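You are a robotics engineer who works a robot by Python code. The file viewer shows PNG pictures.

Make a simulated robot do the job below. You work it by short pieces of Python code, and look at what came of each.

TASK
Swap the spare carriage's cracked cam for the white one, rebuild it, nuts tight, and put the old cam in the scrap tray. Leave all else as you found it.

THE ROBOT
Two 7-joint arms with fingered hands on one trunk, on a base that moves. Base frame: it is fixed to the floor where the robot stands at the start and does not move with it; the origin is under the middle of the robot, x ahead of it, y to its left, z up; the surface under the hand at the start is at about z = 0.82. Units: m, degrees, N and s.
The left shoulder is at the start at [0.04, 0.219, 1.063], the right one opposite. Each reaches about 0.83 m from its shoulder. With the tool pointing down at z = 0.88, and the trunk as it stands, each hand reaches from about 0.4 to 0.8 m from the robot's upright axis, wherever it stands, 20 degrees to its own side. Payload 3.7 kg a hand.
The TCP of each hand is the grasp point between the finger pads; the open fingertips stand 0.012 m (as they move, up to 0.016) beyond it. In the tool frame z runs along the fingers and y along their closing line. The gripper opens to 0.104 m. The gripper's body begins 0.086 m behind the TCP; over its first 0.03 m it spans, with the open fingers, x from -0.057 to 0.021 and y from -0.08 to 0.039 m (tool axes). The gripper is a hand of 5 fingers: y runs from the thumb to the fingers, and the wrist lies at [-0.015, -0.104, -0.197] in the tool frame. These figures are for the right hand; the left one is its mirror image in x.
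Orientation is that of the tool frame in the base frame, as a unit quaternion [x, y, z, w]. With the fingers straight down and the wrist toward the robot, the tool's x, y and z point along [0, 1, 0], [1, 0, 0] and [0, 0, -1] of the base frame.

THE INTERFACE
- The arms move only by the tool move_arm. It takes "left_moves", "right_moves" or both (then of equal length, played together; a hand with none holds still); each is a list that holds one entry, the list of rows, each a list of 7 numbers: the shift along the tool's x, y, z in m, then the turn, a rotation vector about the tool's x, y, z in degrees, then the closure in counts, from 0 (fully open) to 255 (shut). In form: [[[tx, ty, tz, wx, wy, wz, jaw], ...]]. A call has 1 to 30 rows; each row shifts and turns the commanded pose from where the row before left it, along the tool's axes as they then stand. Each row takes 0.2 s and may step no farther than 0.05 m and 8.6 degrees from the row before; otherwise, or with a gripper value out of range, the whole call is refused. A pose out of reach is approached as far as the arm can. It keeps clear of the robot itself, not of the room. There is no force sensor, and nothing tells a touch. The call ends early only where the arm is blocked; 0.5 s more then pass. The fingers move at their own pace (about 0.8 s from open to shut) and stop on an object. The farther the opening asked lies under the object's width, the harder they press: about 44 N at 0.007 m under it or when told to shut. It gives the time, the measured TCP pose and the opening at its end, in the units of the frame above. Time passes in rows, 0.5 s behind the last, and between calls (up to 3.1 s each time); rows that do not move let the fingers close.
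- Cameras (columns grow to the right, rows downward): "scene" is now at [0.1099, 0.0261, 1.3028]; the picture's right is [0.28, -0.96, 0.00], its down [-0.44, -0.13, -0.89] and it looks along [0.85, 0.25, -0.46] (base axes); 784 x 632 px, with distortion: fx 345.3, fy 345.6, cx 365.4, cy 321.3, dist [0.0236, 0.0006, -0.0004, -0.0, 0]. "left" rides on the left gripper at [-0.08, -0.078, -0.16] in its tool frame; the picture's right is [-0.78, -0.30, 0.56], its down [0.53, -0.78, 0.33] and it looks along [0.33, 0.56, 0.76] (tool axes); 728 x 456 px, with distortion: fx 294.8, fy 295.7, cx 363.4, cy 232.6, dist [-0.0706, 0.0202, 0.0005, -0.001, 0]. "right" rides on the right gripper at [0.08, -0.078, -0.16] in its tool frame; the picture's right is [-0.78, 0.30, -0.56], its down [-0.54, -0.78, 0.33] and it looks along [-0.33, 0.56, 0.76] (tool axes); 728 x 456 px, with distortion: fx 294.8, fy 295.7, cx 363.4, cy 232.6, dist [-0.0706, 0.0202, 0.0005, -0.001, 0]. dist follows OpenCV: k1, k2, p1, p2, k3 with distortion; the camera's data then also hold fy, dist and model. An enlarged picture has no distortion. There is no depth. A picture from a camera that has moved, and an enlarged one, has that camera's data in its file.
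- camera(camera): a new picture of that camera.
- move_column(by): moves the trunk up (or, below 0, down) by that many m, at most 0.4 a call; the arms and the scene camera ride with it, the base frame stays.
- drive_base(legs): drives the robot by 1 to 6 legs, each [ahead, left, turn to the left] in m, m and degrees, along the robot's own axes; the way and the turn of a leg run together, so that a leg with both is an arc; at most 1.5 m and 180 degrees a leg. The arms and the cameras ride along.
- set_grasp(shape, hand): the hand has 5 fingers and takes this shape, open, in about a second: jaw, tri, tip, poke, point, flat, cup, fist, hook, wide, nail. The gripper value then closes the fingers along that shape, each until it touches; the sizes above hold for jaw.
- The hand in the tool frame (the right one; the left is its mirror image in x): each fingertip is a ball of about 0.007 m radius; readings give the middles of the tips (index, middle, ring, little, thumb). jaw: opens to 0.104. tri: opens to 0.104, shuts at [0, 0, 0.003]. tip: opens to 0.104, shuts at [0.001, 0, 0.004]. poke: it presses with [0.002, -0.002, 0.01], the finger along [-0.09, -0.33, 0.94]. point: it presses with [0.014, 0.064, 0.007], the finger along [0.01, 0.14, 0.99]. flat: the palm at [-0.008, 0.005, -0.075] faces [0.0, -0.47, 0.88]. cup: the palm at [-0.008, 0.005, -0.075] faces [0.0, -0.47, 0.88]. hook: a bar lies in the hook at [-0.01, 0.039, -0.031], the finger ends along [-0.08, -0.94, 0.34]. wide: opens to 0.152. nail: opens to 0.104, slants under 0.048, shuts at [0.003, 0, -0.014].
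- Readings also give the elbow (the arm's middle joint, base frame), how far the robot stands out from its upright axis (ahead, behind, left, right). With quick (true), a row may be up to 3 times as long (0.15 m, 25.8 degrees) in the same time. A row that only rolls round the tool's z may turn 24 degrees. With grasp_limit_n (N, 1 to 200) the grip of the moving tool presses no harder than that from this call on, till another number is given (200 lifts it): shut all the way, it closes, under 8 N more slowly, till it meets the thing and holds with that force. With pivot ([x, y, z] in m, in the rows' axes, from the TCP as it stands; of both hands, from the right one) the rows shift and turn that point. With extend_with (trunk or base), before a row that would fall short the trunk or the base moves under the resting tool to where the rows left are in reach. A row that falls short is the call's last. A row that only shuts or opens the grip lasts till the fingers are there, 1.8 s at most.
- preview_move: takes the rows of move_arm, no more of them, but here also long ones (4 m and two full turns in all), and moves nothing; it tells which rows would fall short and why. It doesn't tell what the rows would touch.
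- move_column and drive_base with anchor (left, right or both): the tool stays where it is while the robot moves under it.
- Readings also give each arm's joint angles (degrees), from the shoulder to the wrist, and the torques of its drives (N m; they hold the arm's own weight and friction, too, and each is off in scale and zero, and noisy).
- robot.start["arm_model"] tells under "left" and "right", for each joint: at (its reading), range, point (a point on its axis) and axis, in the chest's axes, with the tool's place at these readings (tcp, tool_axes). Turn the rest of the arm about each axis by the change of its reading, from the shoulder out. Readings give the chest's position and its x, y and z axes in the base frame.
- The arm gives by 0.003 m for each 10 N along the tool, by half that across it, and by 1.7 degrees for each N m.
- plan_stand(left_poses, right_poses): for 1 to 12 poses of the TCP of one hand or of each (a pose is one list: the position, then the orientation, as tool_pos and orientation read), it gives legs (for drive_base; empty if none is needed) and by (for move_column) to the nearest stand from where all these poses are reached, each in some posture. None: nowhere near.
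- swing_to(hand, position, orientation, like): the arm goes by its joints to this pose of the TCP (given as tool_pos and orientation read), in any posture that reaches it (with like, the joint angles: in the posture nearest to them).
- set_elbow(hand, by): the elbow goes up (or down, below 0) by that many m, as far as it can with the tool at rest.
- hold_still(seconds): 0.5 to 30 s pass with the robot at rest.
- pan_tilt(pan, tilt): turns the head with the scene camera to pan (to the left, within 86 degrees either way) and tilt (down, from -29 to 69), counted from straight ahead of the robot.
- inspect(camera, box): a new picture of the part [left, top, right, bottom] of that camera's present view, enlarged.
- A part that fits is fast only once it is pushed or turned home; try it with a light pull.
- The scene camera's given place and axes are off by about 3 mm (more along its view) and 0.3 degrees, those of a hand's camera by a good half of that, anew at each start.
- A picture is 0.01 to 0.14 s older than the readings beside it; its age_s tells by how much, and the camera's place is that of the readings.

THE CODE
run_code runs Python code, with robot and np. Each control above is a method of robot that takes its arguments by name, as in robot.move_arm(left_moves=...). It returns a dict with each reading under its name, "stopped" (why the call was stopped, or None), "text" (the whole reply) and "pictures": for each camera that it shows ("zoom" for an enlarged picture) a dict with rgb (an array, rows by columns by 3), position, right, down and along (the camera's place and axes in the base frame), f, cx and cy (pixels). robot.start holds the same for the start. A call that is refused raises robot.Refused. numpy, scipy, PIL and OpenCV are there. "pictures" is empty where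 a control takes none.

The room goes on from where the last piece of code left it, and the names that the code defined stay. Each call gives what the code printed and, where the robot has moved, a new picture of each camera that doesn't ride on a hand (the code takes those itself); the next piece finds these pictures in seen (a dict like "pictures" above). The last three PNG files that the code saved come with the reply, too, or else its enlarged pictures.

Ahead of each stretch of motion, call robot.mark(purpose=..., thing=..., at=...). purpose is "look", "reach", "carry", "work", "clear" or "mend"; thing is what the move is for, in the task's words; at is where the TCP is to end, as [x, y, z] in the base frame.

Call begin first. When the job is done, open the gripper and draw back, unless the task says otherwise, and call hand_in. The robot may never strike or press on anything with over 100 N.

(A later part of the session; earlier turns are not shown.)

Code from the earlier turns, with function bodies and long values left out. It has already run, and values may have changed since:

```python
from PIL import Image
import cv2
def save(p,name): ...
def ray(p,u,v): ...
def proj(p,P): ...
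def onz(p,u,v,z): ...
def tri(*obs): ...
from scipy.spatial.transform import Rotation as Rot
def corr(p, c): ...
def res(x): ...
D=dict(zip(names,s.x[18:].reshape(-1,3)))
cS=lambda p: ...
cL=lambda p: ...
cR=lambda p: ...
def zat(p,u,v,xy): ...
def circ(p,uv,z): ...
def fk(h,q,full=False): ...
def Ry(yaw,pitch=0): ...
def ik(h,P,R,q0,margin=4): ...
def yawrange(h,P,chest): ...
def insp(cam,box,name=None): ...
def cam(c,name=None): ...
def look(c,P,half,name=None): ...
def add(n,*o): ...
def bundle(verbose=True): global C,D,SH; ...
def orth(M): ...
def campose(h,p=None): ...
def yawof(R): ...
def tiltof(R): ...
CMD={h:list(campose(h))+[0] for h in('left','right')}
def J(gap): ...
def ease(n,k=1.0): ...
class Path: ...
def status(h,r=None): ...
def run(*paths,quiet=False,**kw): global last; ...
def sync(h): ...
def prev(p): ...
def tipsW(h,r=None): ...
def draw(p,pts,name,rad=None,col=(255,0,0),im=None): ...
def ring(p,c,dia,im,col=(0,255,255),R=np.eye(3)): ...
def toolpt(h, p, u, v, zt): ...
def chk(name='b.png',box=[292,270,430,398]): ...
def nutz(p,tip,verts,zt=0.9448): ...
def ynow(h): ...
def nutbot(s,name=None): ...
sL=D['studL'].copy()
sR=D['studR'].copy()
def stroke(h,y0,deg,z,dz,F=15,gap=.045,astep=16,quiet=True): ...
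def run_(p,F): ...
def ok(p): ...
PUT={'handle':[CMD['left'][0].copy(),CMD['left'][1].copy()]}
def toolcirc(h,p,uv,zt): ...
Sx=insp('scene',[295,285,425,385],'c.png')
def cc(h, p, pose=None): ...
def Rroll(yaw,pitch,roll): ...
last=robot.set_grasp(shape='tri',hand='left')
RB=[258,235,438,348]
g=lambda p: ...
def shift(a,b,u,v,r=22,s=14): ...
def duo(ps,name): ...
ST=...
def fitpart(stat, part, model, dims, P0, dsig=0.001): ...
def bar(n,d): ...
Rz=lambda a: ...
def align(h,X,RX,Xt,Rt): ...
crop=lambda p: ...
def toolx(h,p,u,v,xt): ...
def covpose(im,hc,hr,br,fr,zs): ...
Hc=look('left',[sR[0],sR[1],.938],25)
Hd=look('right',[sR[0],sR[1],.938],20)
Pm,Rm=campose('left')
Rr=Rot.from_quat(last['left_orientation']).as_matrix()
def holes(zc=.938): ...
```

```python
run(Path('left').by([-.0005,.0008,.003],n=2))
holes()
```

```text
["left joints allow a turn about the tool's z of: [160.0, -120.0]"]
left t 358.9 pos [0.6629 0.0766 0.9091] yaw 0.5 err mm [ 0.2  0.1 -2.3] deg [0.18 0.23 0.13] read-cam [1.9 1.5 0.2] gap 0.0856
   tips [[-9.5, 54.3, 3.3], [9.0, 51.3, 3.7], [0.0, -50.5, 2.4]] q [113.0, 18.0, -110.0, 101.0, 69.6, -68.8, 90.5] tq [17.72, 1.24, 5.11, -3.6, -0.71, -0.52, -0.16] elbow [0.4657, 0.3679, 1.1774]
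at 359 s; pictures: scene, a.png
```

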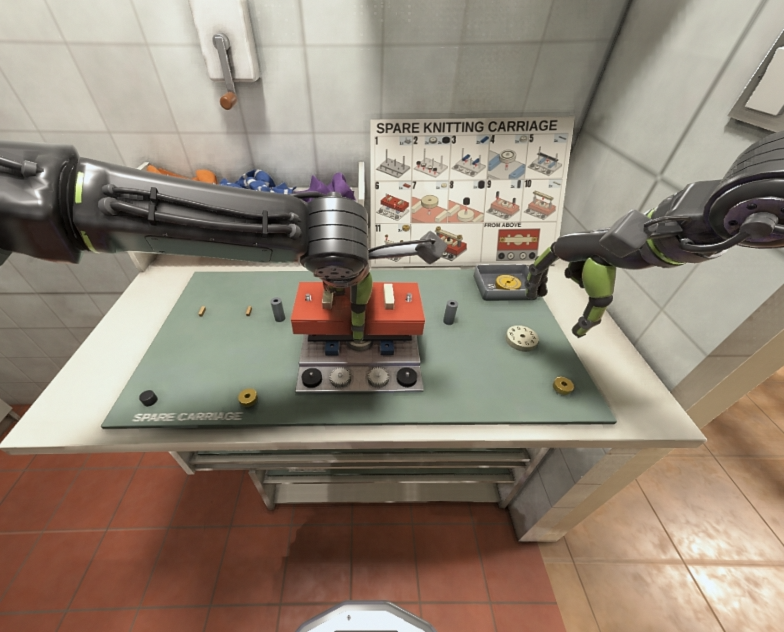

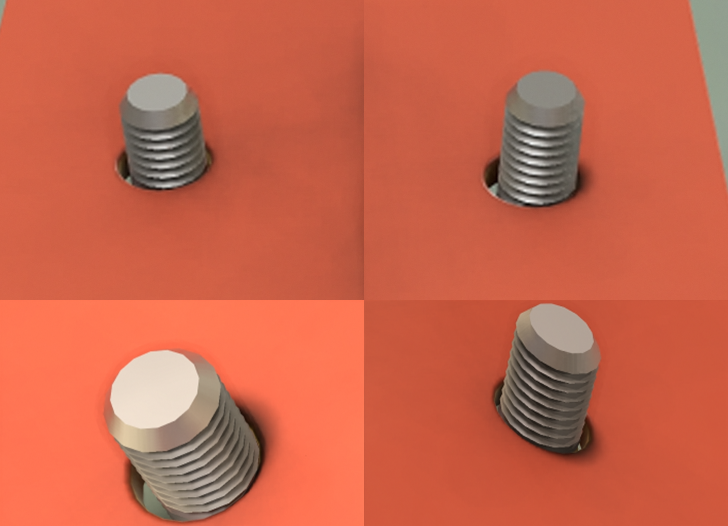

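```python
run(Path('left').by([0,-.0004,0],n=1).by([0,0,-.007],step=.002,k=0))
holes()
```

```text
["left joints allow a turn about the tool's z of: [160.0, -120.0]"]
left t 360.2 pos [0.6633 0.0753 0.9041] yaw 0.4 err mm [ 0.6 -0.7 -0.2] deg [ 0.09  0.31 -0.01] read-cam [ 1.   1.8 -0. ] gap 0.0855
   tips [[-9.5, 54.3, 3.3], [9.0, 51.3, 3.7], [0.0, -50.9, 3.1]] q [112.4, 18.0, -110.3, 101.2, 68.7, -68.6, 91.1] tq [16.51, 1.81, 4.44, -3.07, -0.8, -0.6, -0.1] elbow [0.4679, 0.3696, 1.1747]
at 360 s; pictures: scene, a.png
```

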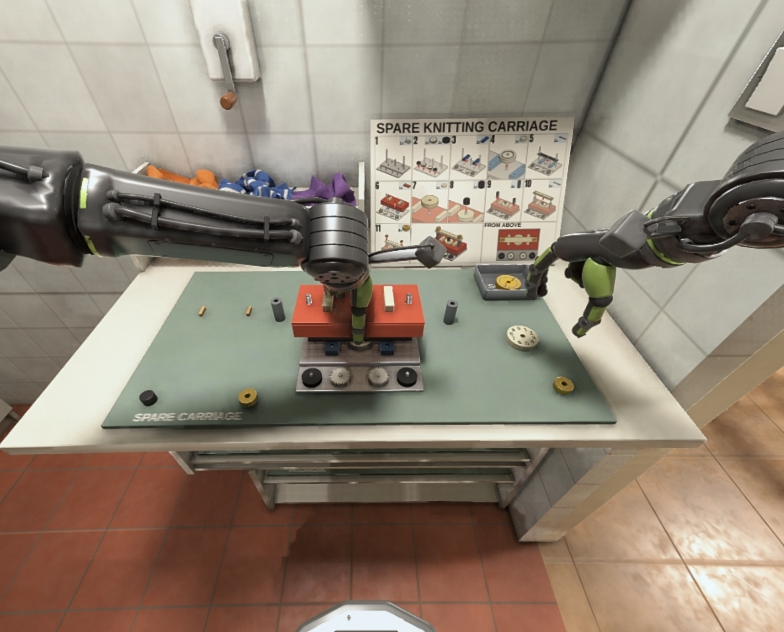

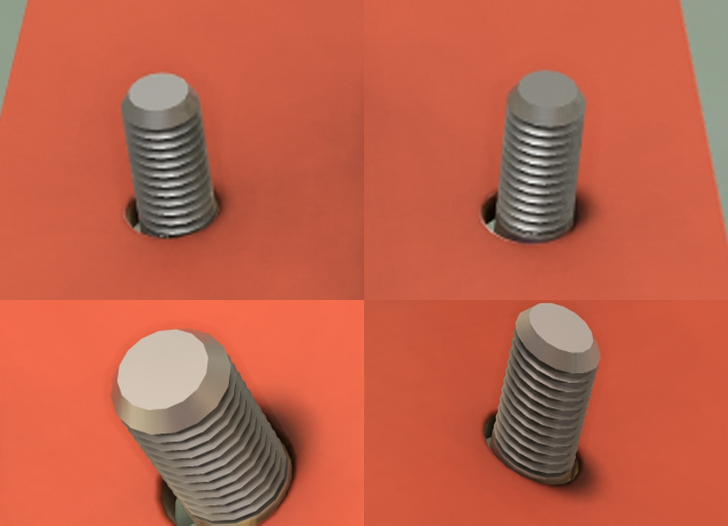

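```python
Lq=insp('left',[250,130,640,400])
run(Path('left').by([0,-.0005,-.008],step=.002,k=0))
holes(.932); Lq2=insp('left',[250,130,640,400]); print(shift(Lq,Lq2,315,238,16),shift(Lq,Lq2,198,245,14))
```

```text
["left joints allow a turn about the tool's z of: [160.0, -120.0]"]
left t 361.3 pos [0.6627 0.0758 0.8958] yaw 0.7 err mm [ 0.   0.2 -0.5] deg [0.15 0.31 0.32] read-cam [ 0.1  1.4 -0.9] gap 0.086
   tips [[-9.5, 54.3, 3.3], [9.0, 51.3, 3.7], [0.8, -51.8, 1.9]] q [111.5, 17.6, -110.7, 101.1, 67.7, -68.5, 92.0] tq [16.79, 0.14, 5.32, -3.52, -0.99, 0.06, -0.04] elbow [0.4722, 0.3673, 1.167]
(0.55, 1.87, 0.99) (-0.34, -0.02, 0.89)
at 361 s; pictures: scene, a.png
```

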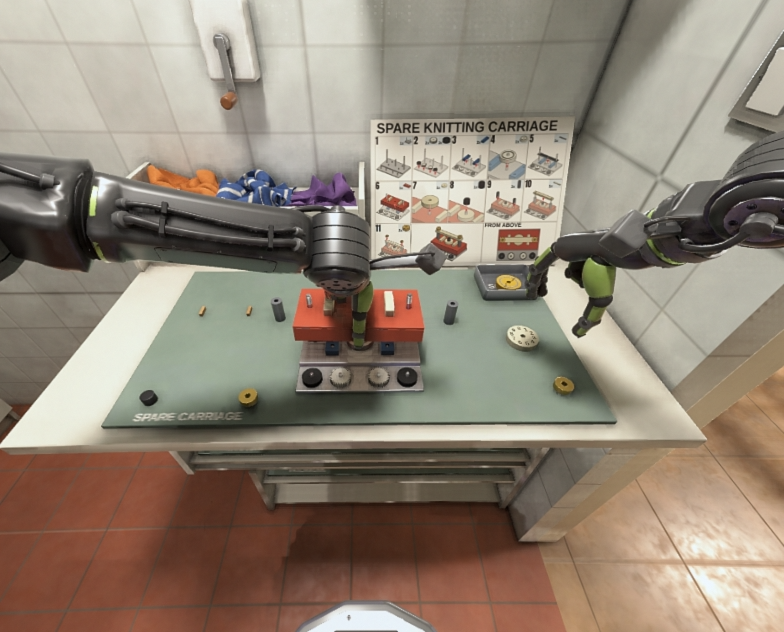

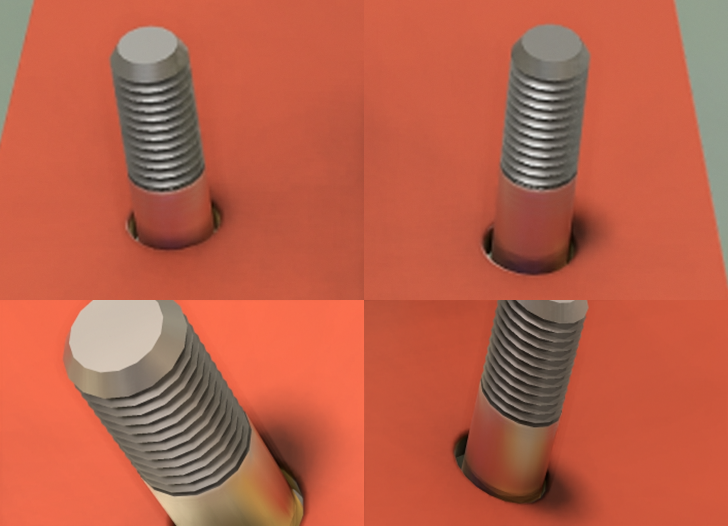

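```python
robot.mark(purpose='carry',thing='red cover',at=[0.6627,0.0755,0.853])
def stages(h,zs,box,pts,step=.005,tol=.0032):
    ref=insp(h,box)
    for z in zs:
        P=CMD[h][0]; run_(Path(h).line([P[0],P[1],z],step=step,k=0),None) if False else run(Path(h).line([P[0],P[1],z],step=step,k=0),quiet=True)
        im=insp(h,box); sh=[shift(ref,im,*p) for p in pts]; ez=0.5*(campose(h)[0][2]+last[h+'_tool_pos'][2])-z
        print('z',z,'err %.1f'%(ez*1000),sh,last[h+'_joint torques'][:3])
        if ez>tol or any(np.hypot(s[0],s[1])>6 for s in sh): print('HALT'); return False
    return True
okk=stages('left',[0.885,0.874,0.864,0.853],[250,130,640,400],[(315,238,16),(262,115,16)])
Lq3=insp('left',[250,130,640,400],'a.png'); Sv8=insp('scene',[285,270,435,398],'b.png')
```

```text
["left joints allow a turn about the tool's z of: [160.0, -120.0]"]
z 0.885 err -1.6 [(-0.01, -0.95, 1.0), (-1.43, -0.39, 0.99)] [17.46, 0.69, 5.53]
["left joints allow a turn about the tool's z of: [160.0, -120.0]"]
z 0.874 err -1.6 [(-1.04, -1.07, 1.0), (-1.63, -0.0, 0.98)] [17.98, 0.96, 5.61]
["left joints allow a turn about the tool's z of: [160.0, -120.0]"]
z 0.864 err -1.4 [(-0.83, -0.96, 1.0), (-1.37, -0.36, 0.99)] [17.08, -0.01, 5.43]
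["left joints allow a turn about the tool's z of: [160.0, -120.0]"]
z 0.853 err -1.3 [(-0.96, -1.01, 1.0), (-1.48, -0.43, 0.99)] [17.6, 0.1, 5.48]
at 365 s; pictures: scene, a.png, b.png
```

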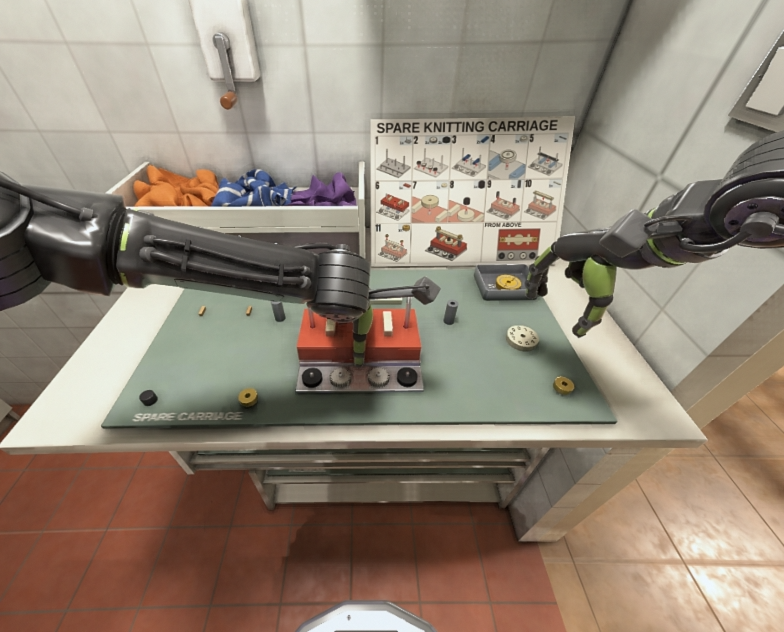

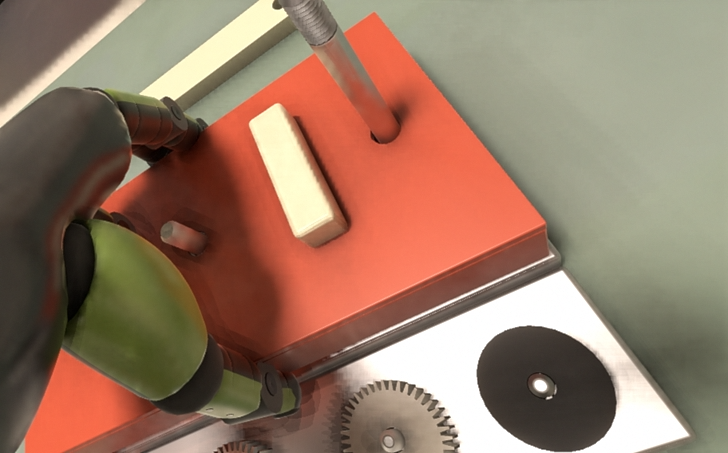

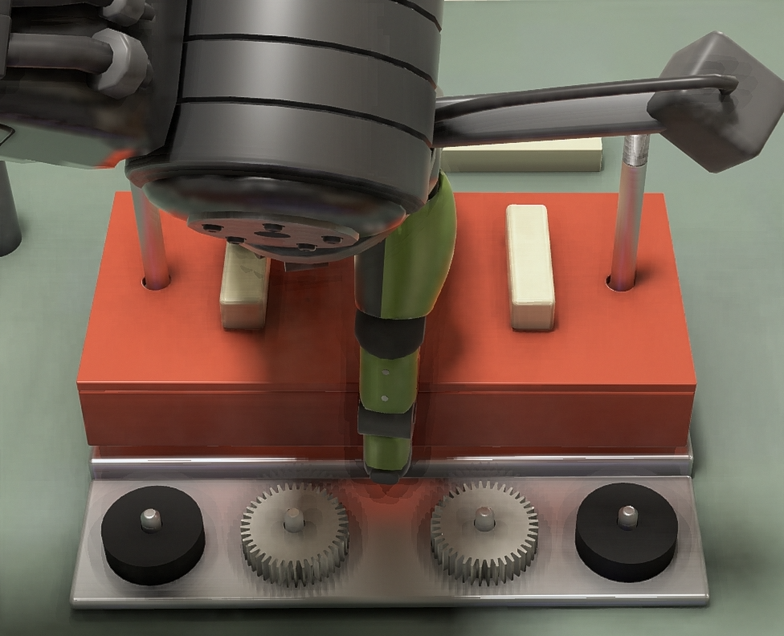

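```python
CMD['left'][0]=CMD['left'][0]+[0,0,-.0012]
robot.mark(purpose='clear',thing='red cover',at=[0.553,0.39,0.87])
run(Path('left').grip(0).wait(1),quiet=True)
Pd,Rdl=PUT['dial']; Pcap,Rcap=PUT['cap']
robot.mark(purpose='reach',thing='dial',at=[float(Pd[0]),float(Pd[1]),0.842])
pl=Path('left').by([0,0,.07],step=.022,k=.3).arc([0.57,0.33,0.93],Ry(0),J(.04),up0=.11,up1=.05,k=.3)
pr=Path('right').wait(3).arc([Pd[0],Pd[1],0.864],Rdl,J(.068),up1=.06,n=12)
run(pl,pr)
Sk=insp('scene',[288,280,432,398],'a.png'); Rd4=insp('right',RB,'b.png'); Lk=cam('left','c.png')
```

```text
["left joints allow a turn about the tool's z of: [160.0, -120.0]"]
["left joints allow a turn about the tool's z of: [220.0, -120.0]", "right joints allow a turn about the tool's z of: [320.0, -20.0]"]
left t 370.9 pos [0.5719 0.3295 0.9295] yaw 0.1 err mm [ 1.9 -0.5 -0.5] deg [0.1  0.04 0.1 ] read-cam [0.6 0.8 0.5] gap 0.0389
   tips [[-9.2, 26.8, 3.7], [8.7, 25.4, 3.5], [0.3, -28.2, 3.1]] q [123.9, 69.9, -114.0, 129.5, 71.2, -70.4, 63.1] tq [9.59, -5.21, 5.05, -2.36, -0.59, 0.41, -0.02] elbow [0.2934, 0.5804, 1.1289]
right t 370.9 pos [ 0.6752 -0.2087  0.8647] yaw 0.0 err mm [0.2 1.3 0.7] deg [-0.08  0.13  0.02] read-cam [ 1.  -1.8 -0.5] gap 0.0669
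   tips [[8.7, 41.1, 3.4], [-8.3, 40.5, 4.8], [0.0, -41.6, 3.1]] q [108.8, 59.7, -114.3, 107.0, -114.1, 55.7, -123.3] tq [9.34, -0.16, 10.76, 0.59, -0.55, -0.45, 0.02] elbow [0.35, -0.4122, 1.1106]
at 371 s; pictures: scene, a.png, b.png, c.png
```

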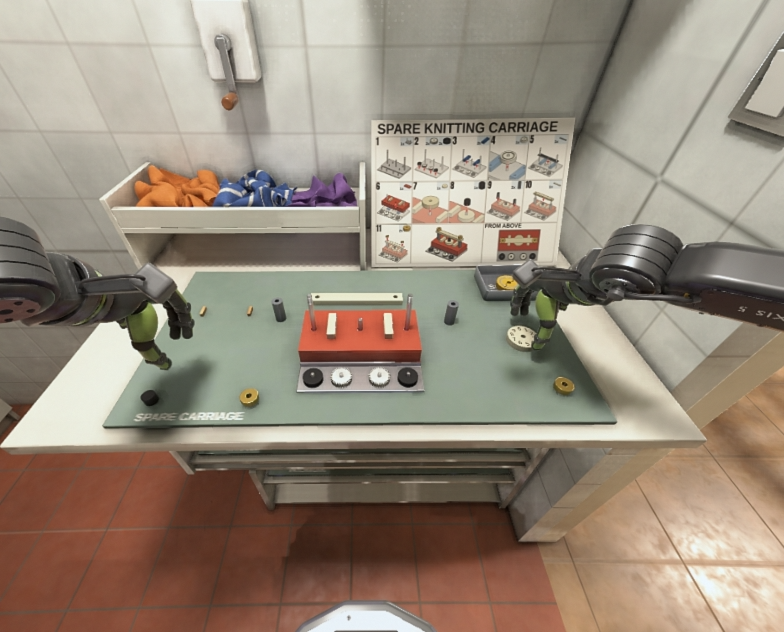

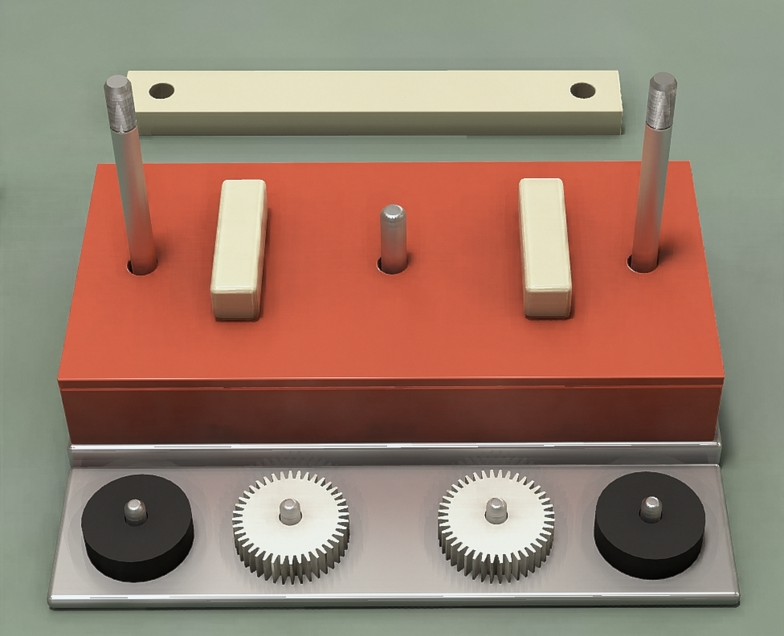

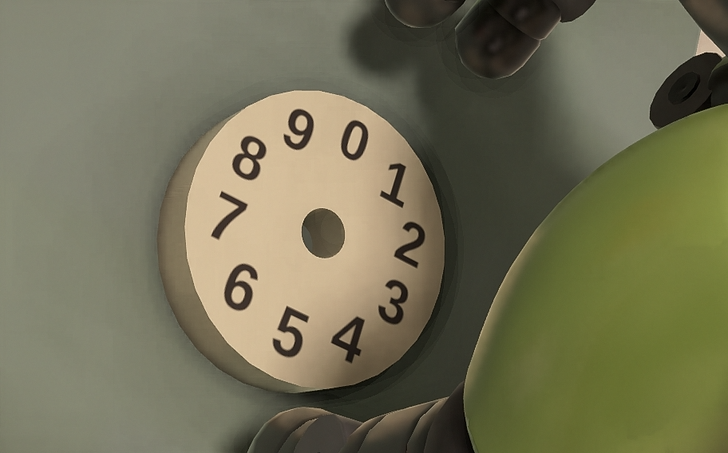

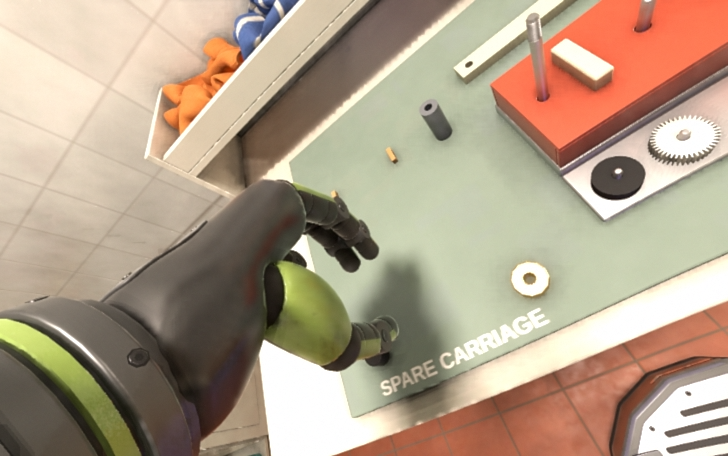

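```python
hz=0.8408
Href=[onz(cS(Sx),134,87,hz),onz(cS(Sx),605,87,hz)]; Hnow=[onz(cS(Sk),161.5,91,hz),onz(cS(Sk),583,90.5,hz)]
old={'studL':onz(cS(Sx),84,80,.9445),'studR':onz(cS(Sx),694,75,.9445),'pinA':onz(cS(Sx),103.5,554.5,.8505),'pinD':onz(cS(Sx),683.5,551,.8505),'spn':onz(cS(Sx),392.5,225,.8935)}
new={'studL':onz(cS(Sk),117,80.5,.9445),'studR':onz(cS(Sk),663.5,78,.9445),'pinA':onz(cS(Sk),133.5,505,.8505),'pinD':onz(cS(Sk),652,502,.8505),'spn':onz(cS(Sk),393.5,210.5,.8935)}
dh=np.mean([b-a for a,b in zip(Href,Hnow)],0); print('handle apparent shift',dh*1000,Href,Hnow)
for k in old: print(k,old[k],new[k],np.round((new[k]-old[k]-dh)*1000,2))
print('cover top z',zat(cS(Sk),141,265,new['studL'][:2]),zat(cS(Sk),643,263,new['studR'][:2]))
print('left cam',onz(cL(Lk),533.5,17,.9445),onz(cL(Lk),619,172,.8505),D['pinA'])
```

```text
handle apparent shift [-0.183  -0.1524  0.    ] [array([0.7861, 0.1633, 0.8408]), array([0.7852, 0.007 , 0.8408])] [array([0.7857, 0.1631, 0.8408]), array([0.7852, 0.0068, 0.8408])]
studL [0.6624 0.1536 0.9445] [0.6641 0.1537 0.9445] [1.85 0.24 0.  ]
studR [ 0.6636 -0.0018  0.9445] [ 0.6644 -0.0023  0.9445] [ 0.96 -0.3   0.  ]
pinA [0.5842 0.1503 0.8505] [0.5855 0.1506 0.8505] [1.47 0.45 0.  ]
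pinD [0.5847 0.0004 0.8505] [0.586  0.0005 0.8505] [1.43 0.26 0.  ]
spn [0.6625 0.0757 0.8935] [0.664  0.0755 0.8935] [ 1.68 -0.14  0.  ]
cover top z [0.6639 0.1546 0.8706] [ 0.6644 -0.0023  0.8703]
left cam [0.6632 0.1535 0.9445] [0.5854 0.1505 0.8505] [0.5843 0.1504 0.8504]
at 371 s; pictures: none, as the robot has not moved
```

```python
sL=np.array([0.6639,0.1538,.9445]); sR=np.array([0.6646,-0.0022,.9445]); cen=(sL+sR)/2; CY=0.26
dl2=[(185,228),(200,158),(243,107),(305,90),(375,112),(425,165),(445,238),(432,308),(385,368),(318,389),(255,366),(205,303)]
for zt in (.021,.022,.023,.024): print(zt,toolcirc('right',Rd4,dl2,zt),toolpt('right',Rd4,323,233.5,zt)[:2]*1000)
e=toolpt('right',Rd4,323,233.5,.0225); R=CMD['right'][1]; Pg=CMD['right'][0]+R@np.array([e[0],e[1]+.0008,0]); Pg[2]=0.8422; print(Pg)
run(Path('right').line(Pg,step=.008).wait(1).grip(255).wait(2),grasp_limit_n=10)
Rd5=insp('right',RB,'a.png')
robot.mark(purpose='carry',thing='dial',at=[float(cen[0]),float(cen[1]),0.883])
p=Path('right').by([0,0,.012],step=.006,k=0).arc([cen[0]+.0003,cen[1],0.93],Ry(0),up0=.19,up1=.11,k=.4).line([cen[0]+.0003,cen[1],0.912],n=3)
print([np.round(x[0],3).tolist() for x in p.p])
run(ok(p))
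Rd6=insp('right',[230,215,450,360],'b.png'); Sy=look('scene',[cen[0],cen[1],.895],40,'c.png')
```

```text
0.021 (array([ 2.08, -2.55]), np.float64(51.58)) [ 2.065  -2.9167]
0.022 (array([ 1.65, -2.13]), np.float64(51.87)) [ 1.6351 -2.502 ]
0.023 (array([ 1.22, -1.72]), np.float64(52.16)) [ 1.2053 -2.0873]
0.024 (array([ 0.79, -1.3 ]), np.float64(52.45)) [ 0.7755 -1.6726]
[ 0.6735 -0.2086  0.8422]
["right joints allow a turn about the tool's z of: [320.0, -30.0]"]
right t 373.7 pos [ 0.6748 -0.2101  0.8404] yaw 0.1 err mm [ 1.3 -1.5 -1.8] deg [-0.1   0.11  0.06] read-cam [-0.2  0.7  0.7] gap 0.0433
   tips [[9.5, 27.5, 3.4], [-8.2, 28.1, 4.2], [-0.1, -30.9, 2.5]] q [105.9, 59.4, -114.9, 107.1, -117.5, 53.8, -120.9] tq [8.44, -0.04, 10.92, -0.05, -0.56, -0.32, 0.06] elbow [0.3558, -0.4137, 1.1025]
[[0.674, -0.209, 0.842], [0.674, -0.209, 0.848], [0.674, -0.209, 0.854], [0.673, -0.207, 0.875], [0.673, -0.202, 0.901], [0.673, -0.191, 0.928], [0.672, -0.171, 0.955], [0.671, -0.143, 0.978], [0.67, -0.109, 0.995], [0.669, -0.071, 1.004], [0.668, -0.033, 1.006], [0.667, 0.003, 1.001], [0.666, 0.034, 0.99], [0.665, 0.058, 0.972], [0.665, 0.072, 0.951], [0.665, 0.076, 0.93], [0.665, 0.076, 0.925], [0.665, 0.076, 0.917], [0.665, 0.076, 0.912]]
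["right joints allow a turn about the tool's z of: [100.0, -50.0]"]
right t 377.6 pos [0.6669 0.0762 0.9122] yaw 0.1 err mm [2.4 0.4 0.2] deg [-0.19  0.07  0.07] read-cam [-1.4  1.8  0.4] gap 0.0431
   tips [[9.5, 27.5, 3.4], [-8.2, 28.1, 4.2], [0.8, -31.0, 2.7]] q [112.3, 14.7, -108.7, 96.9, -107.8, 70.2, -92.5] tq [11.6, 2.87, 9.46, -0.7, -0.88, -0.06, 0.05] elbow [0.4726, -0.2106, 1.1778]
at 378 s; pictures: scene, a.png, b.png, c.png
```

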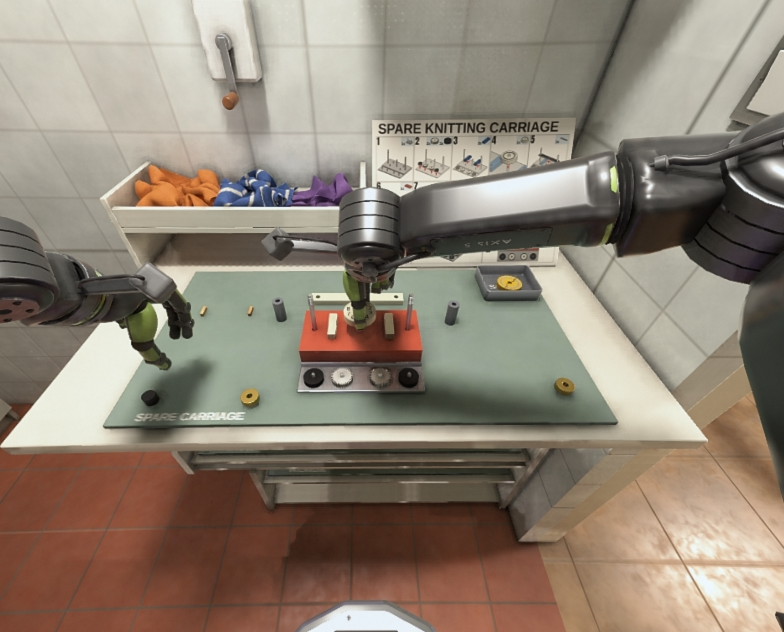

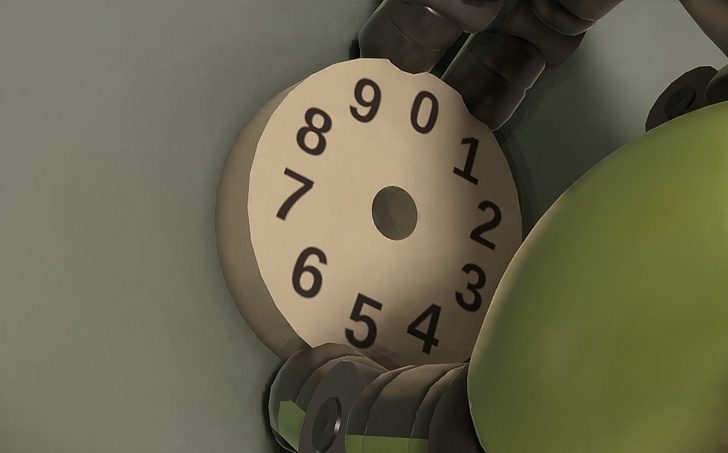

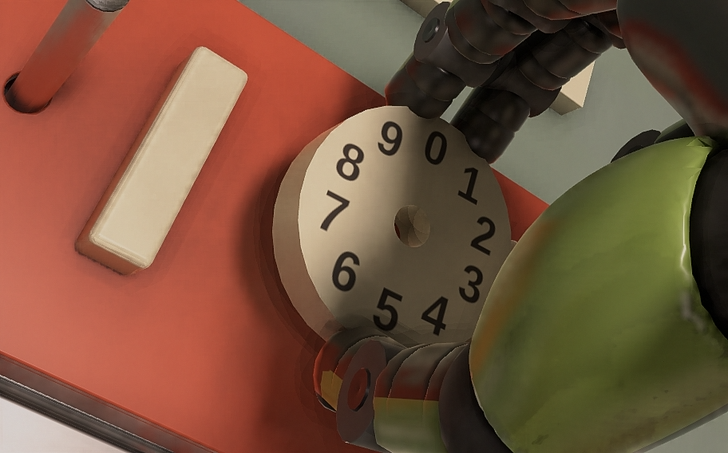

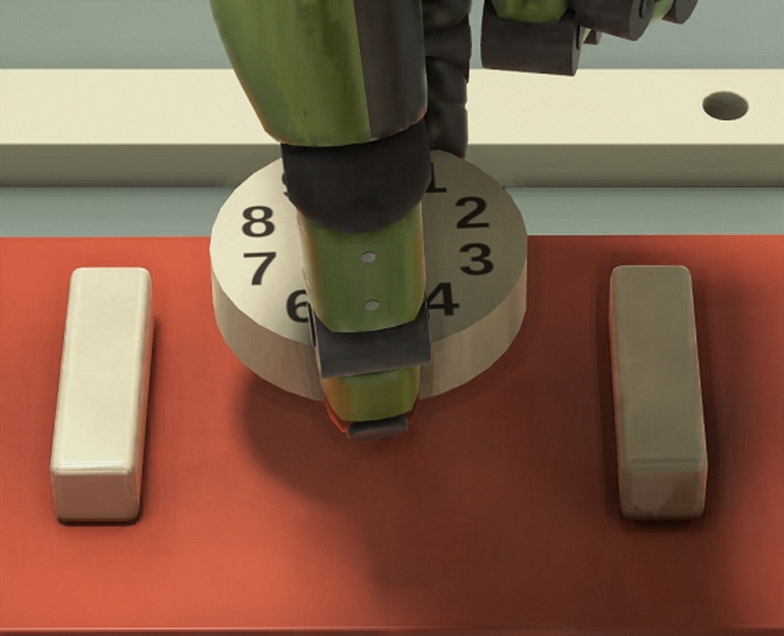

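```python
Sw=insp('scene',[292,275,428,360],'a.png'); Rw4=insp('right',[215,170,420,345],'b.png'); Lw=insp('left',[500,0,728,143],'c.png')
for k in ('studL','studR'): print(proj(cS(Sw),{'studL':sL,'studR':sR}[k]))
print(proj(cc('right',Rw4),sL),proj(cL(Lw),sL),proj(cL(Lw),[*cen[:2],.8935]))
```

```text
[103.1355 188.15  ]
[687.5603 185.2127]
[232.8913  67.075 ] [115.8869  61.4761] [484.4739  -6.7063]
at 378 s; pictures: a.png, b.png, c.png
```

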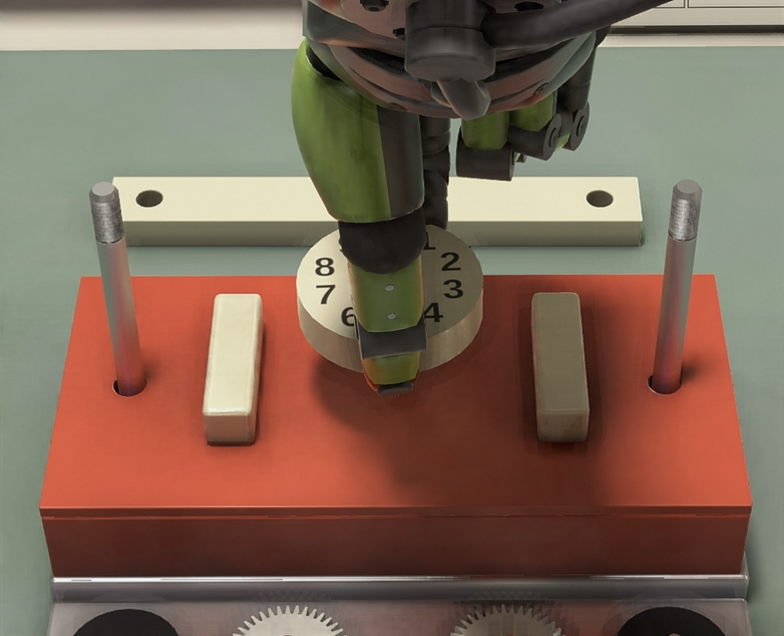

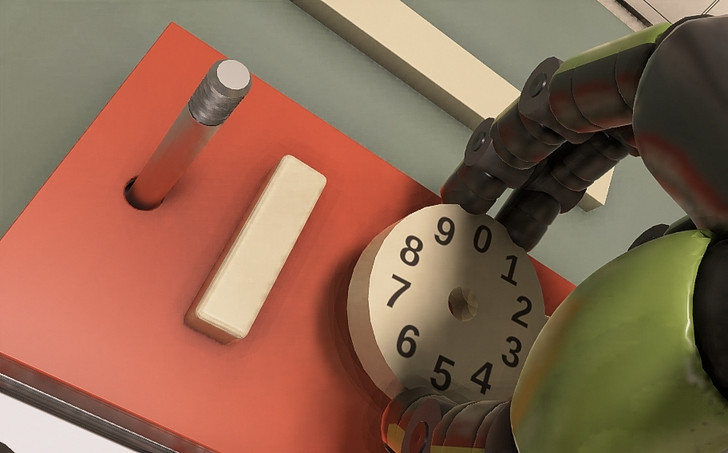

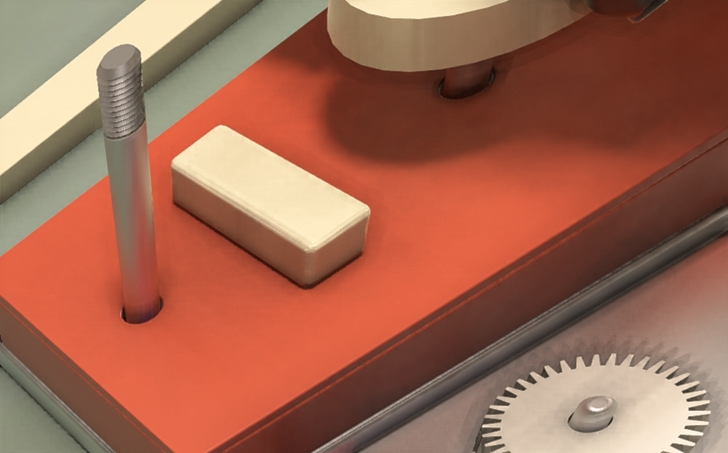

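```python
def setST():
    e=[.0001,.0001,.0003]
    ST.update({'studL':(sL.copy(),.0001),'studR':(sR.copy(),.0001),'spn':(np.array([*cen[:2],.8935]),e),'thrL':(np.array([*sL[:2],.9276]),e),'thrR':(np.array([*sR[:2],.9276]),e),
      'covL':(np.array([*sL[:2],.8704]),e),'covR':(np.array([*sR[:2],.8704]),e),'covC':(np.array([*cen[:2],.8704]),e)})
    for n in ('pinA','pinB','pinC','pinD'): ST[n]=(D[n]+[.0014,.0003,0],.0004)
setST()
stat=[('studL','S',Sw,104,188),('studL','R',Rw4,233,74),('studR','S',Sw,687,186),('thrL','S',Sw,110.5,238),('thrR','S',Sw,682,235),('thrL','R',Rw4,206,109),('covL','S',Sw,130,385),('covR','S',Sw,666,382),('covL','R',Rw4,147,193)]
part=[('hC','S',Sy,368.5,246),('hC','R',Rw4,462.5,304)]
X,RX,d,_=fitpart(stat,part,bar,np.array([.01,.01,.01]),[.664,.076,.912])
print((X-cen)*1000)
print(circ(cS(Sy),[(210,245),(222,207),(255,174),(282,160),(470,162),(505,195),(527,245),(512,288),(470,322),(432,337),(300,333),(250,308),(222,280)],X[2]))
```

```text
chi2 8.6 dof 19 max 1.1 pos [0.6634 0.0777 0.9118] +- [0.51 0.25 0.63] rot deg [-0.  0.  0.] +- [11.46 11.46 11.46] dims [0.01 0.01 0.01]
[ -0.824    1.8764 -32.7481]
(array([0.6647, 0.0776]), np.float64(0.051022364738485926))
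at 378 s; pictures: none, as the robot has not moved
```

```python
Xd=np.array([X[0]+.0004,X[1],X[2]])
Pn,Rn_=align('right',Xd,Rz(3.3),[cen[0],cen[1],X[2]-.002],Rz(0)); print(Pn)
run(Path('right').line(Pn,Rn_,n=2,k=0).by([0,0,-.011],step=.003,k=0))
Rd7=insp('right',RB,'a.png'); print(shift(Rd5,Rd7,310,272),shift(Rd5,Rd7,365,100))
```

```text
[0.6649 0.0739 0.91  ]
["right joints allow a turn about the tool's z of: [100.0, -60.0]"]
right t 379.7 pos [0.6668 0.0745 0.8986] yaw -3.3 err mm [ 1.9  0.6 -0.4] deg [-0.21 -0.1  -0.04] read-cam [-0.8 -0.7  0.5] gap 0.0427
   tips [[9.5, 27.5, 3.4], [-7.8, 27.3, 4.1], [0.8, -31.0, 2.7]] q [111.3, 13.9, -109.8, 96.9, -109.3, 71.4, -88.1] tq [11.48, 4.1, 8.26, -0.64, -1.0, 0.27, 0.08] elbow [0.4742, -0.2082, 1.1711]
(-4.98, -3.02, 0.91) (-1.98, -2.12, 0.93)
at 380 s; pictures: scene, a.png
```

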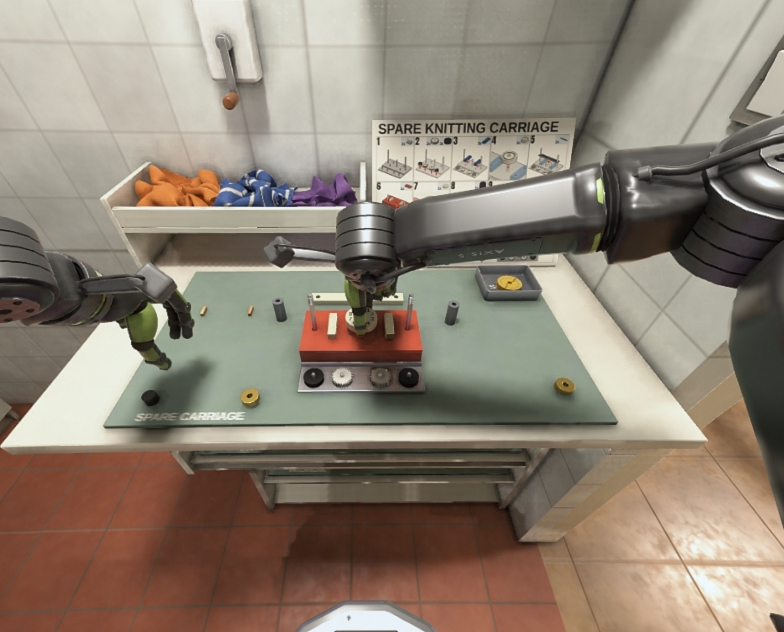

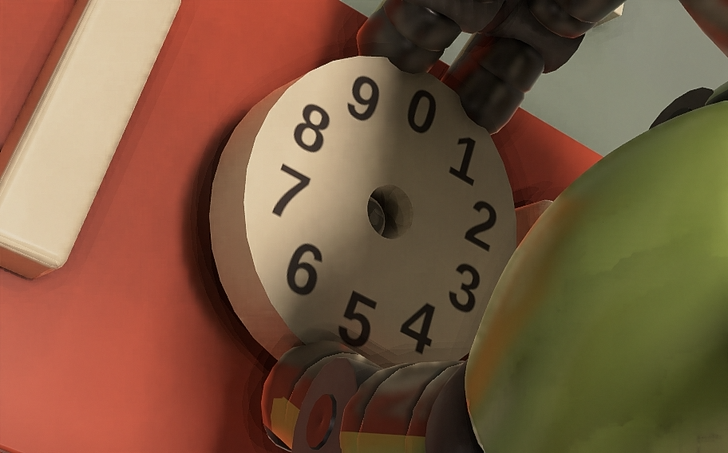

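```python
a=look('scene',[cen[0],cen[1],.89],45,'a.png'); b=cam('right','b.png'); c=look('left',[cen[0],cen[1],.89],70,'c.png')
```

```text
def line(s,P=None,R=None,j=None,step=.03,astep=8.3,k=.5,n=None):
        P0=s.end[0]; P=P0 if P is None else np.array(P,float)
at 380 s; pictures: a.png, b.png, c.png
```

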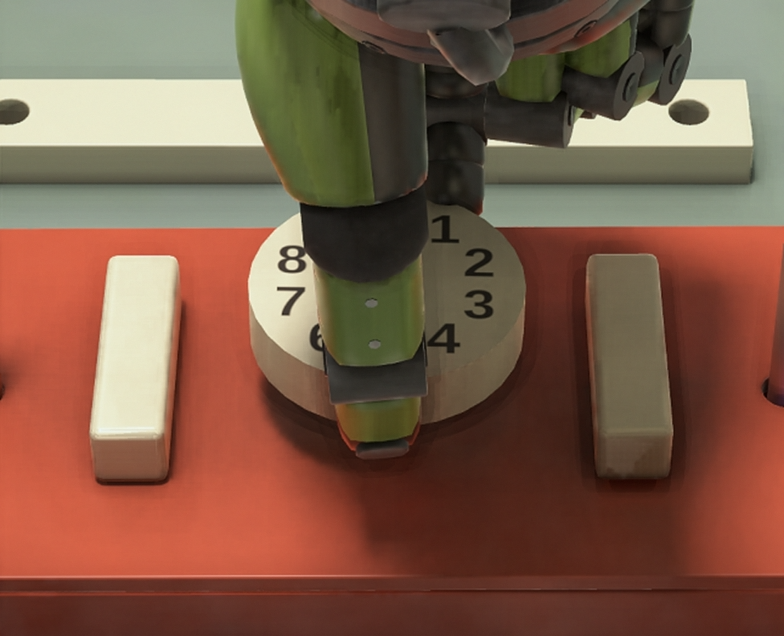

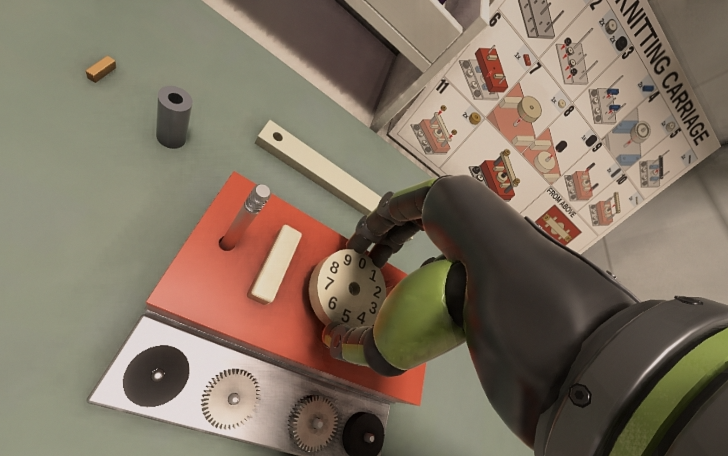

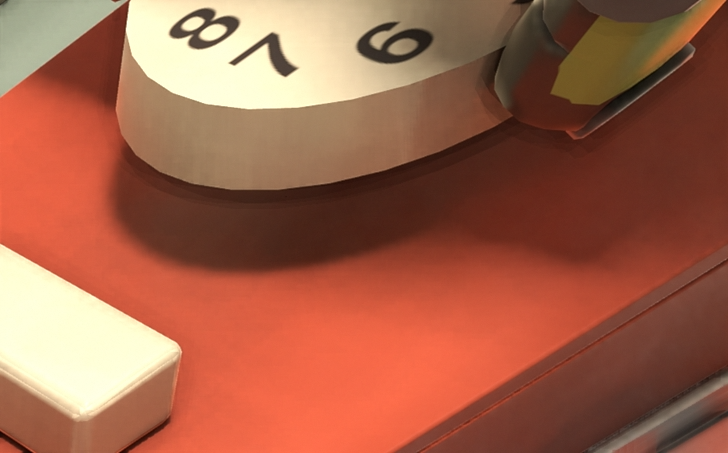

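```python
a=insp('right',RB,'a.png')
print(last['right_finger_gap'])
robot.mark(purpose='carry',thing='dial',at=[0.6649,0.0739,0.8825])
P=CMD['right'][0]
run(Path('right').line([P[0],P[1],.891],step=.004,k=0),grasp_limit_n=10)
b=insp('right',RB,'b.png'); print(shift(a,b,330,290),shift(a,b,480,230))
```

```text
0.0427
["right joints allow a turn about the tool's z of: [100.0, -60.0]"]
right t 380.4 pos [0.6668 0.0735 0.891 ] yaw -3.3 err mm [ 1.9 -0.4 -0. ] deg [-0.22 -0.05 -0.02] read-cam [-1.   1.  -0.3] gap 0.0434
   tips [[9.5, 27.5, 3.4], [-7.8, 27.3, 4.1], [1.4, -31.7, 3.1]] q [110.5, 13.6, -110.3, 96.9, -110.2, 71.0, -87.5] tq [11.59, 3.39, 8.14, -1.41, -1.16, 0.33, 0.01] elbow [0.4759, -0.2058, 1.1673]
(1.66, 0.0, 0.98) (1.6, 1.02, 0.99)
at 380 s; pictures: scene, a.png, b.png
```

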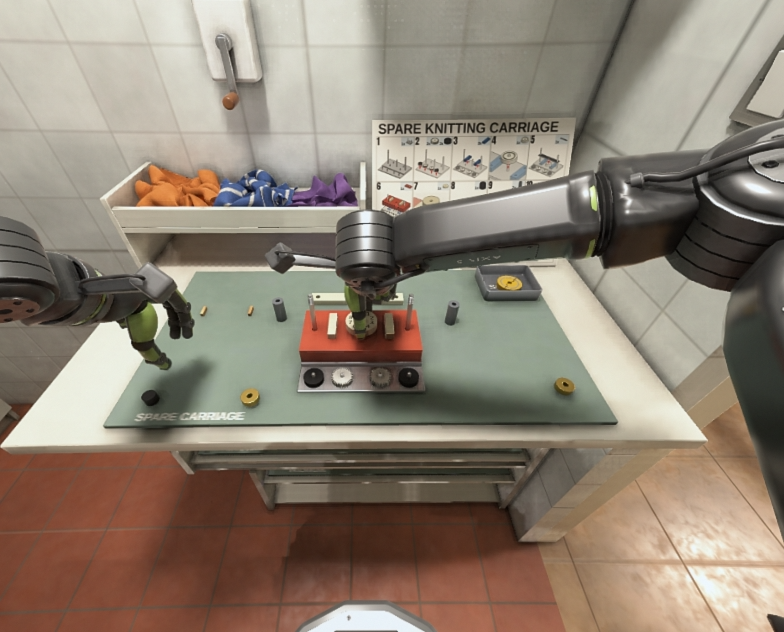

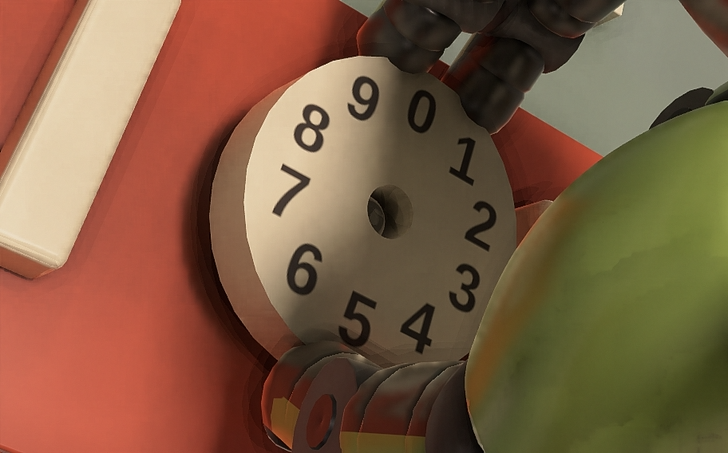

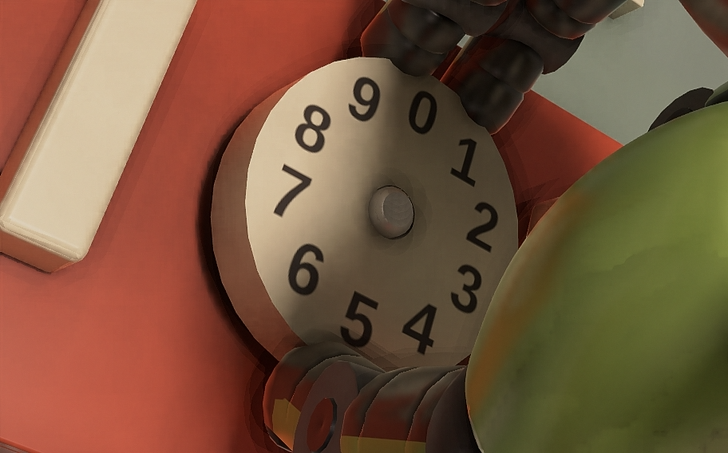

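```python
P=CMD['right'][0]
run(Path('right').line([P[0],P[1],.8828],step=.004,k=0),grasp_limit_n=10)
c=insp('right',RB,'b.png'); print(shift(b,c,330,290),shift(b,c,480,230))
a=look('scene',[cen[0],cen[1],.885],35,'a.png'); d=look('left',[cen[0],cen[1],.885],70,'c.png')
```

```text
["right joints allow a turn about the tool's z of: [110.0, -60.0]"]
right t 381.3 pos [0.6671 0.074  0.8845] yaw -3.4 err mm [2.2 0.1 1.7] deg [-0.31 -0.17 -0.05] read-cam [-1.2  0.4 -1. ] gap 0.043
   tips [[8.5, 26.8, 4.1], [-7.8, 27.3, 4.1], [1.4, -31.7, 3.1]] q [109.7, 13.5, -110.8, 96.9, -111.2, 70.6, -86.8] tq [10.22, 3.54, 6.88, -1.09, -1.05, 0.4, 0.02] elbow [0.479, -0.2021, 1.1634]
(0.63, 2.87, 0.98) (1.0, 0.76, 0.99)
at 381 s; pictures: scene, b.png, a.png, c.png
```

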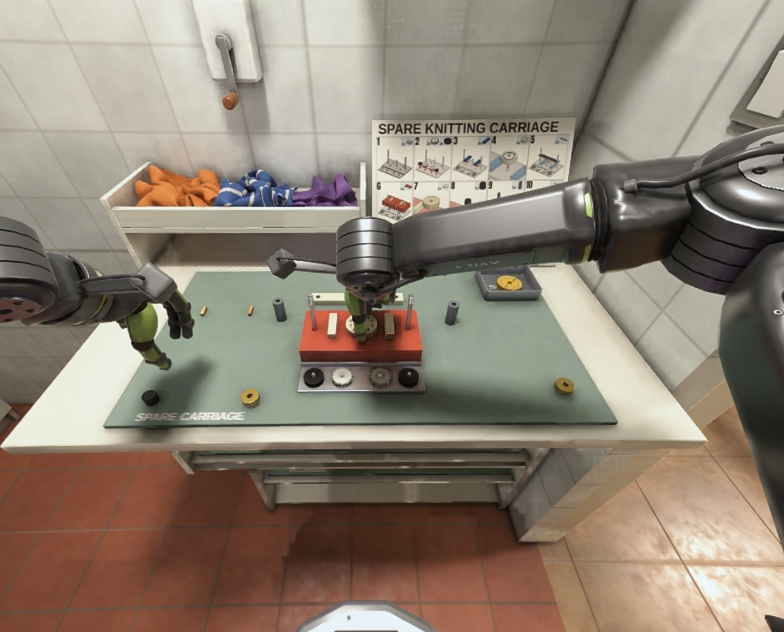

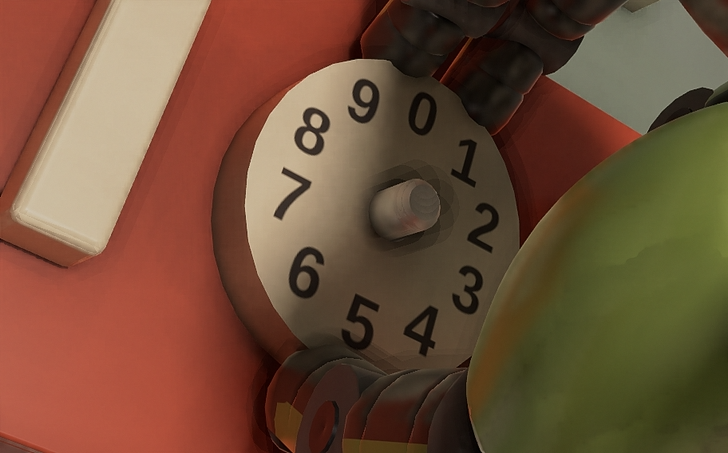

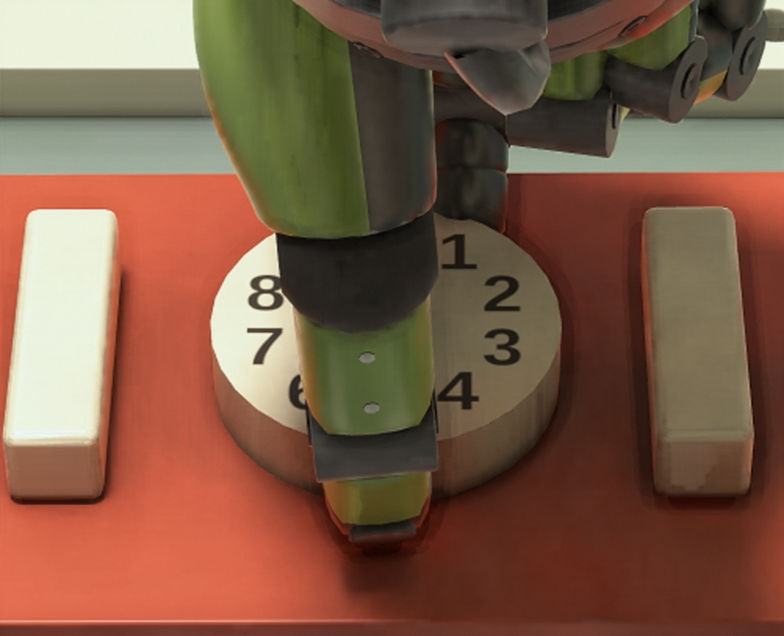

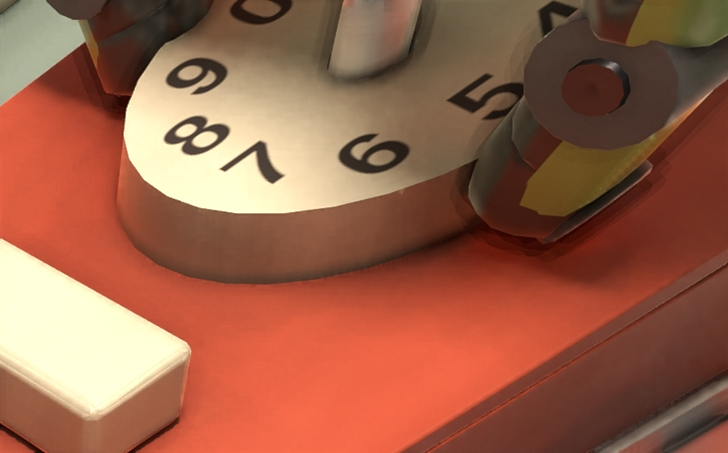

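```python
pa=look('scene',[.552,.392,.84],18,'a.png'); pb=look('left',[.552,.392,.84],45,'b.png'); pc=look('scene',[.725,-.09,.855],22,'c.png')
```

```text
at 381 s; pictures: a.png, b.png, c.png
```

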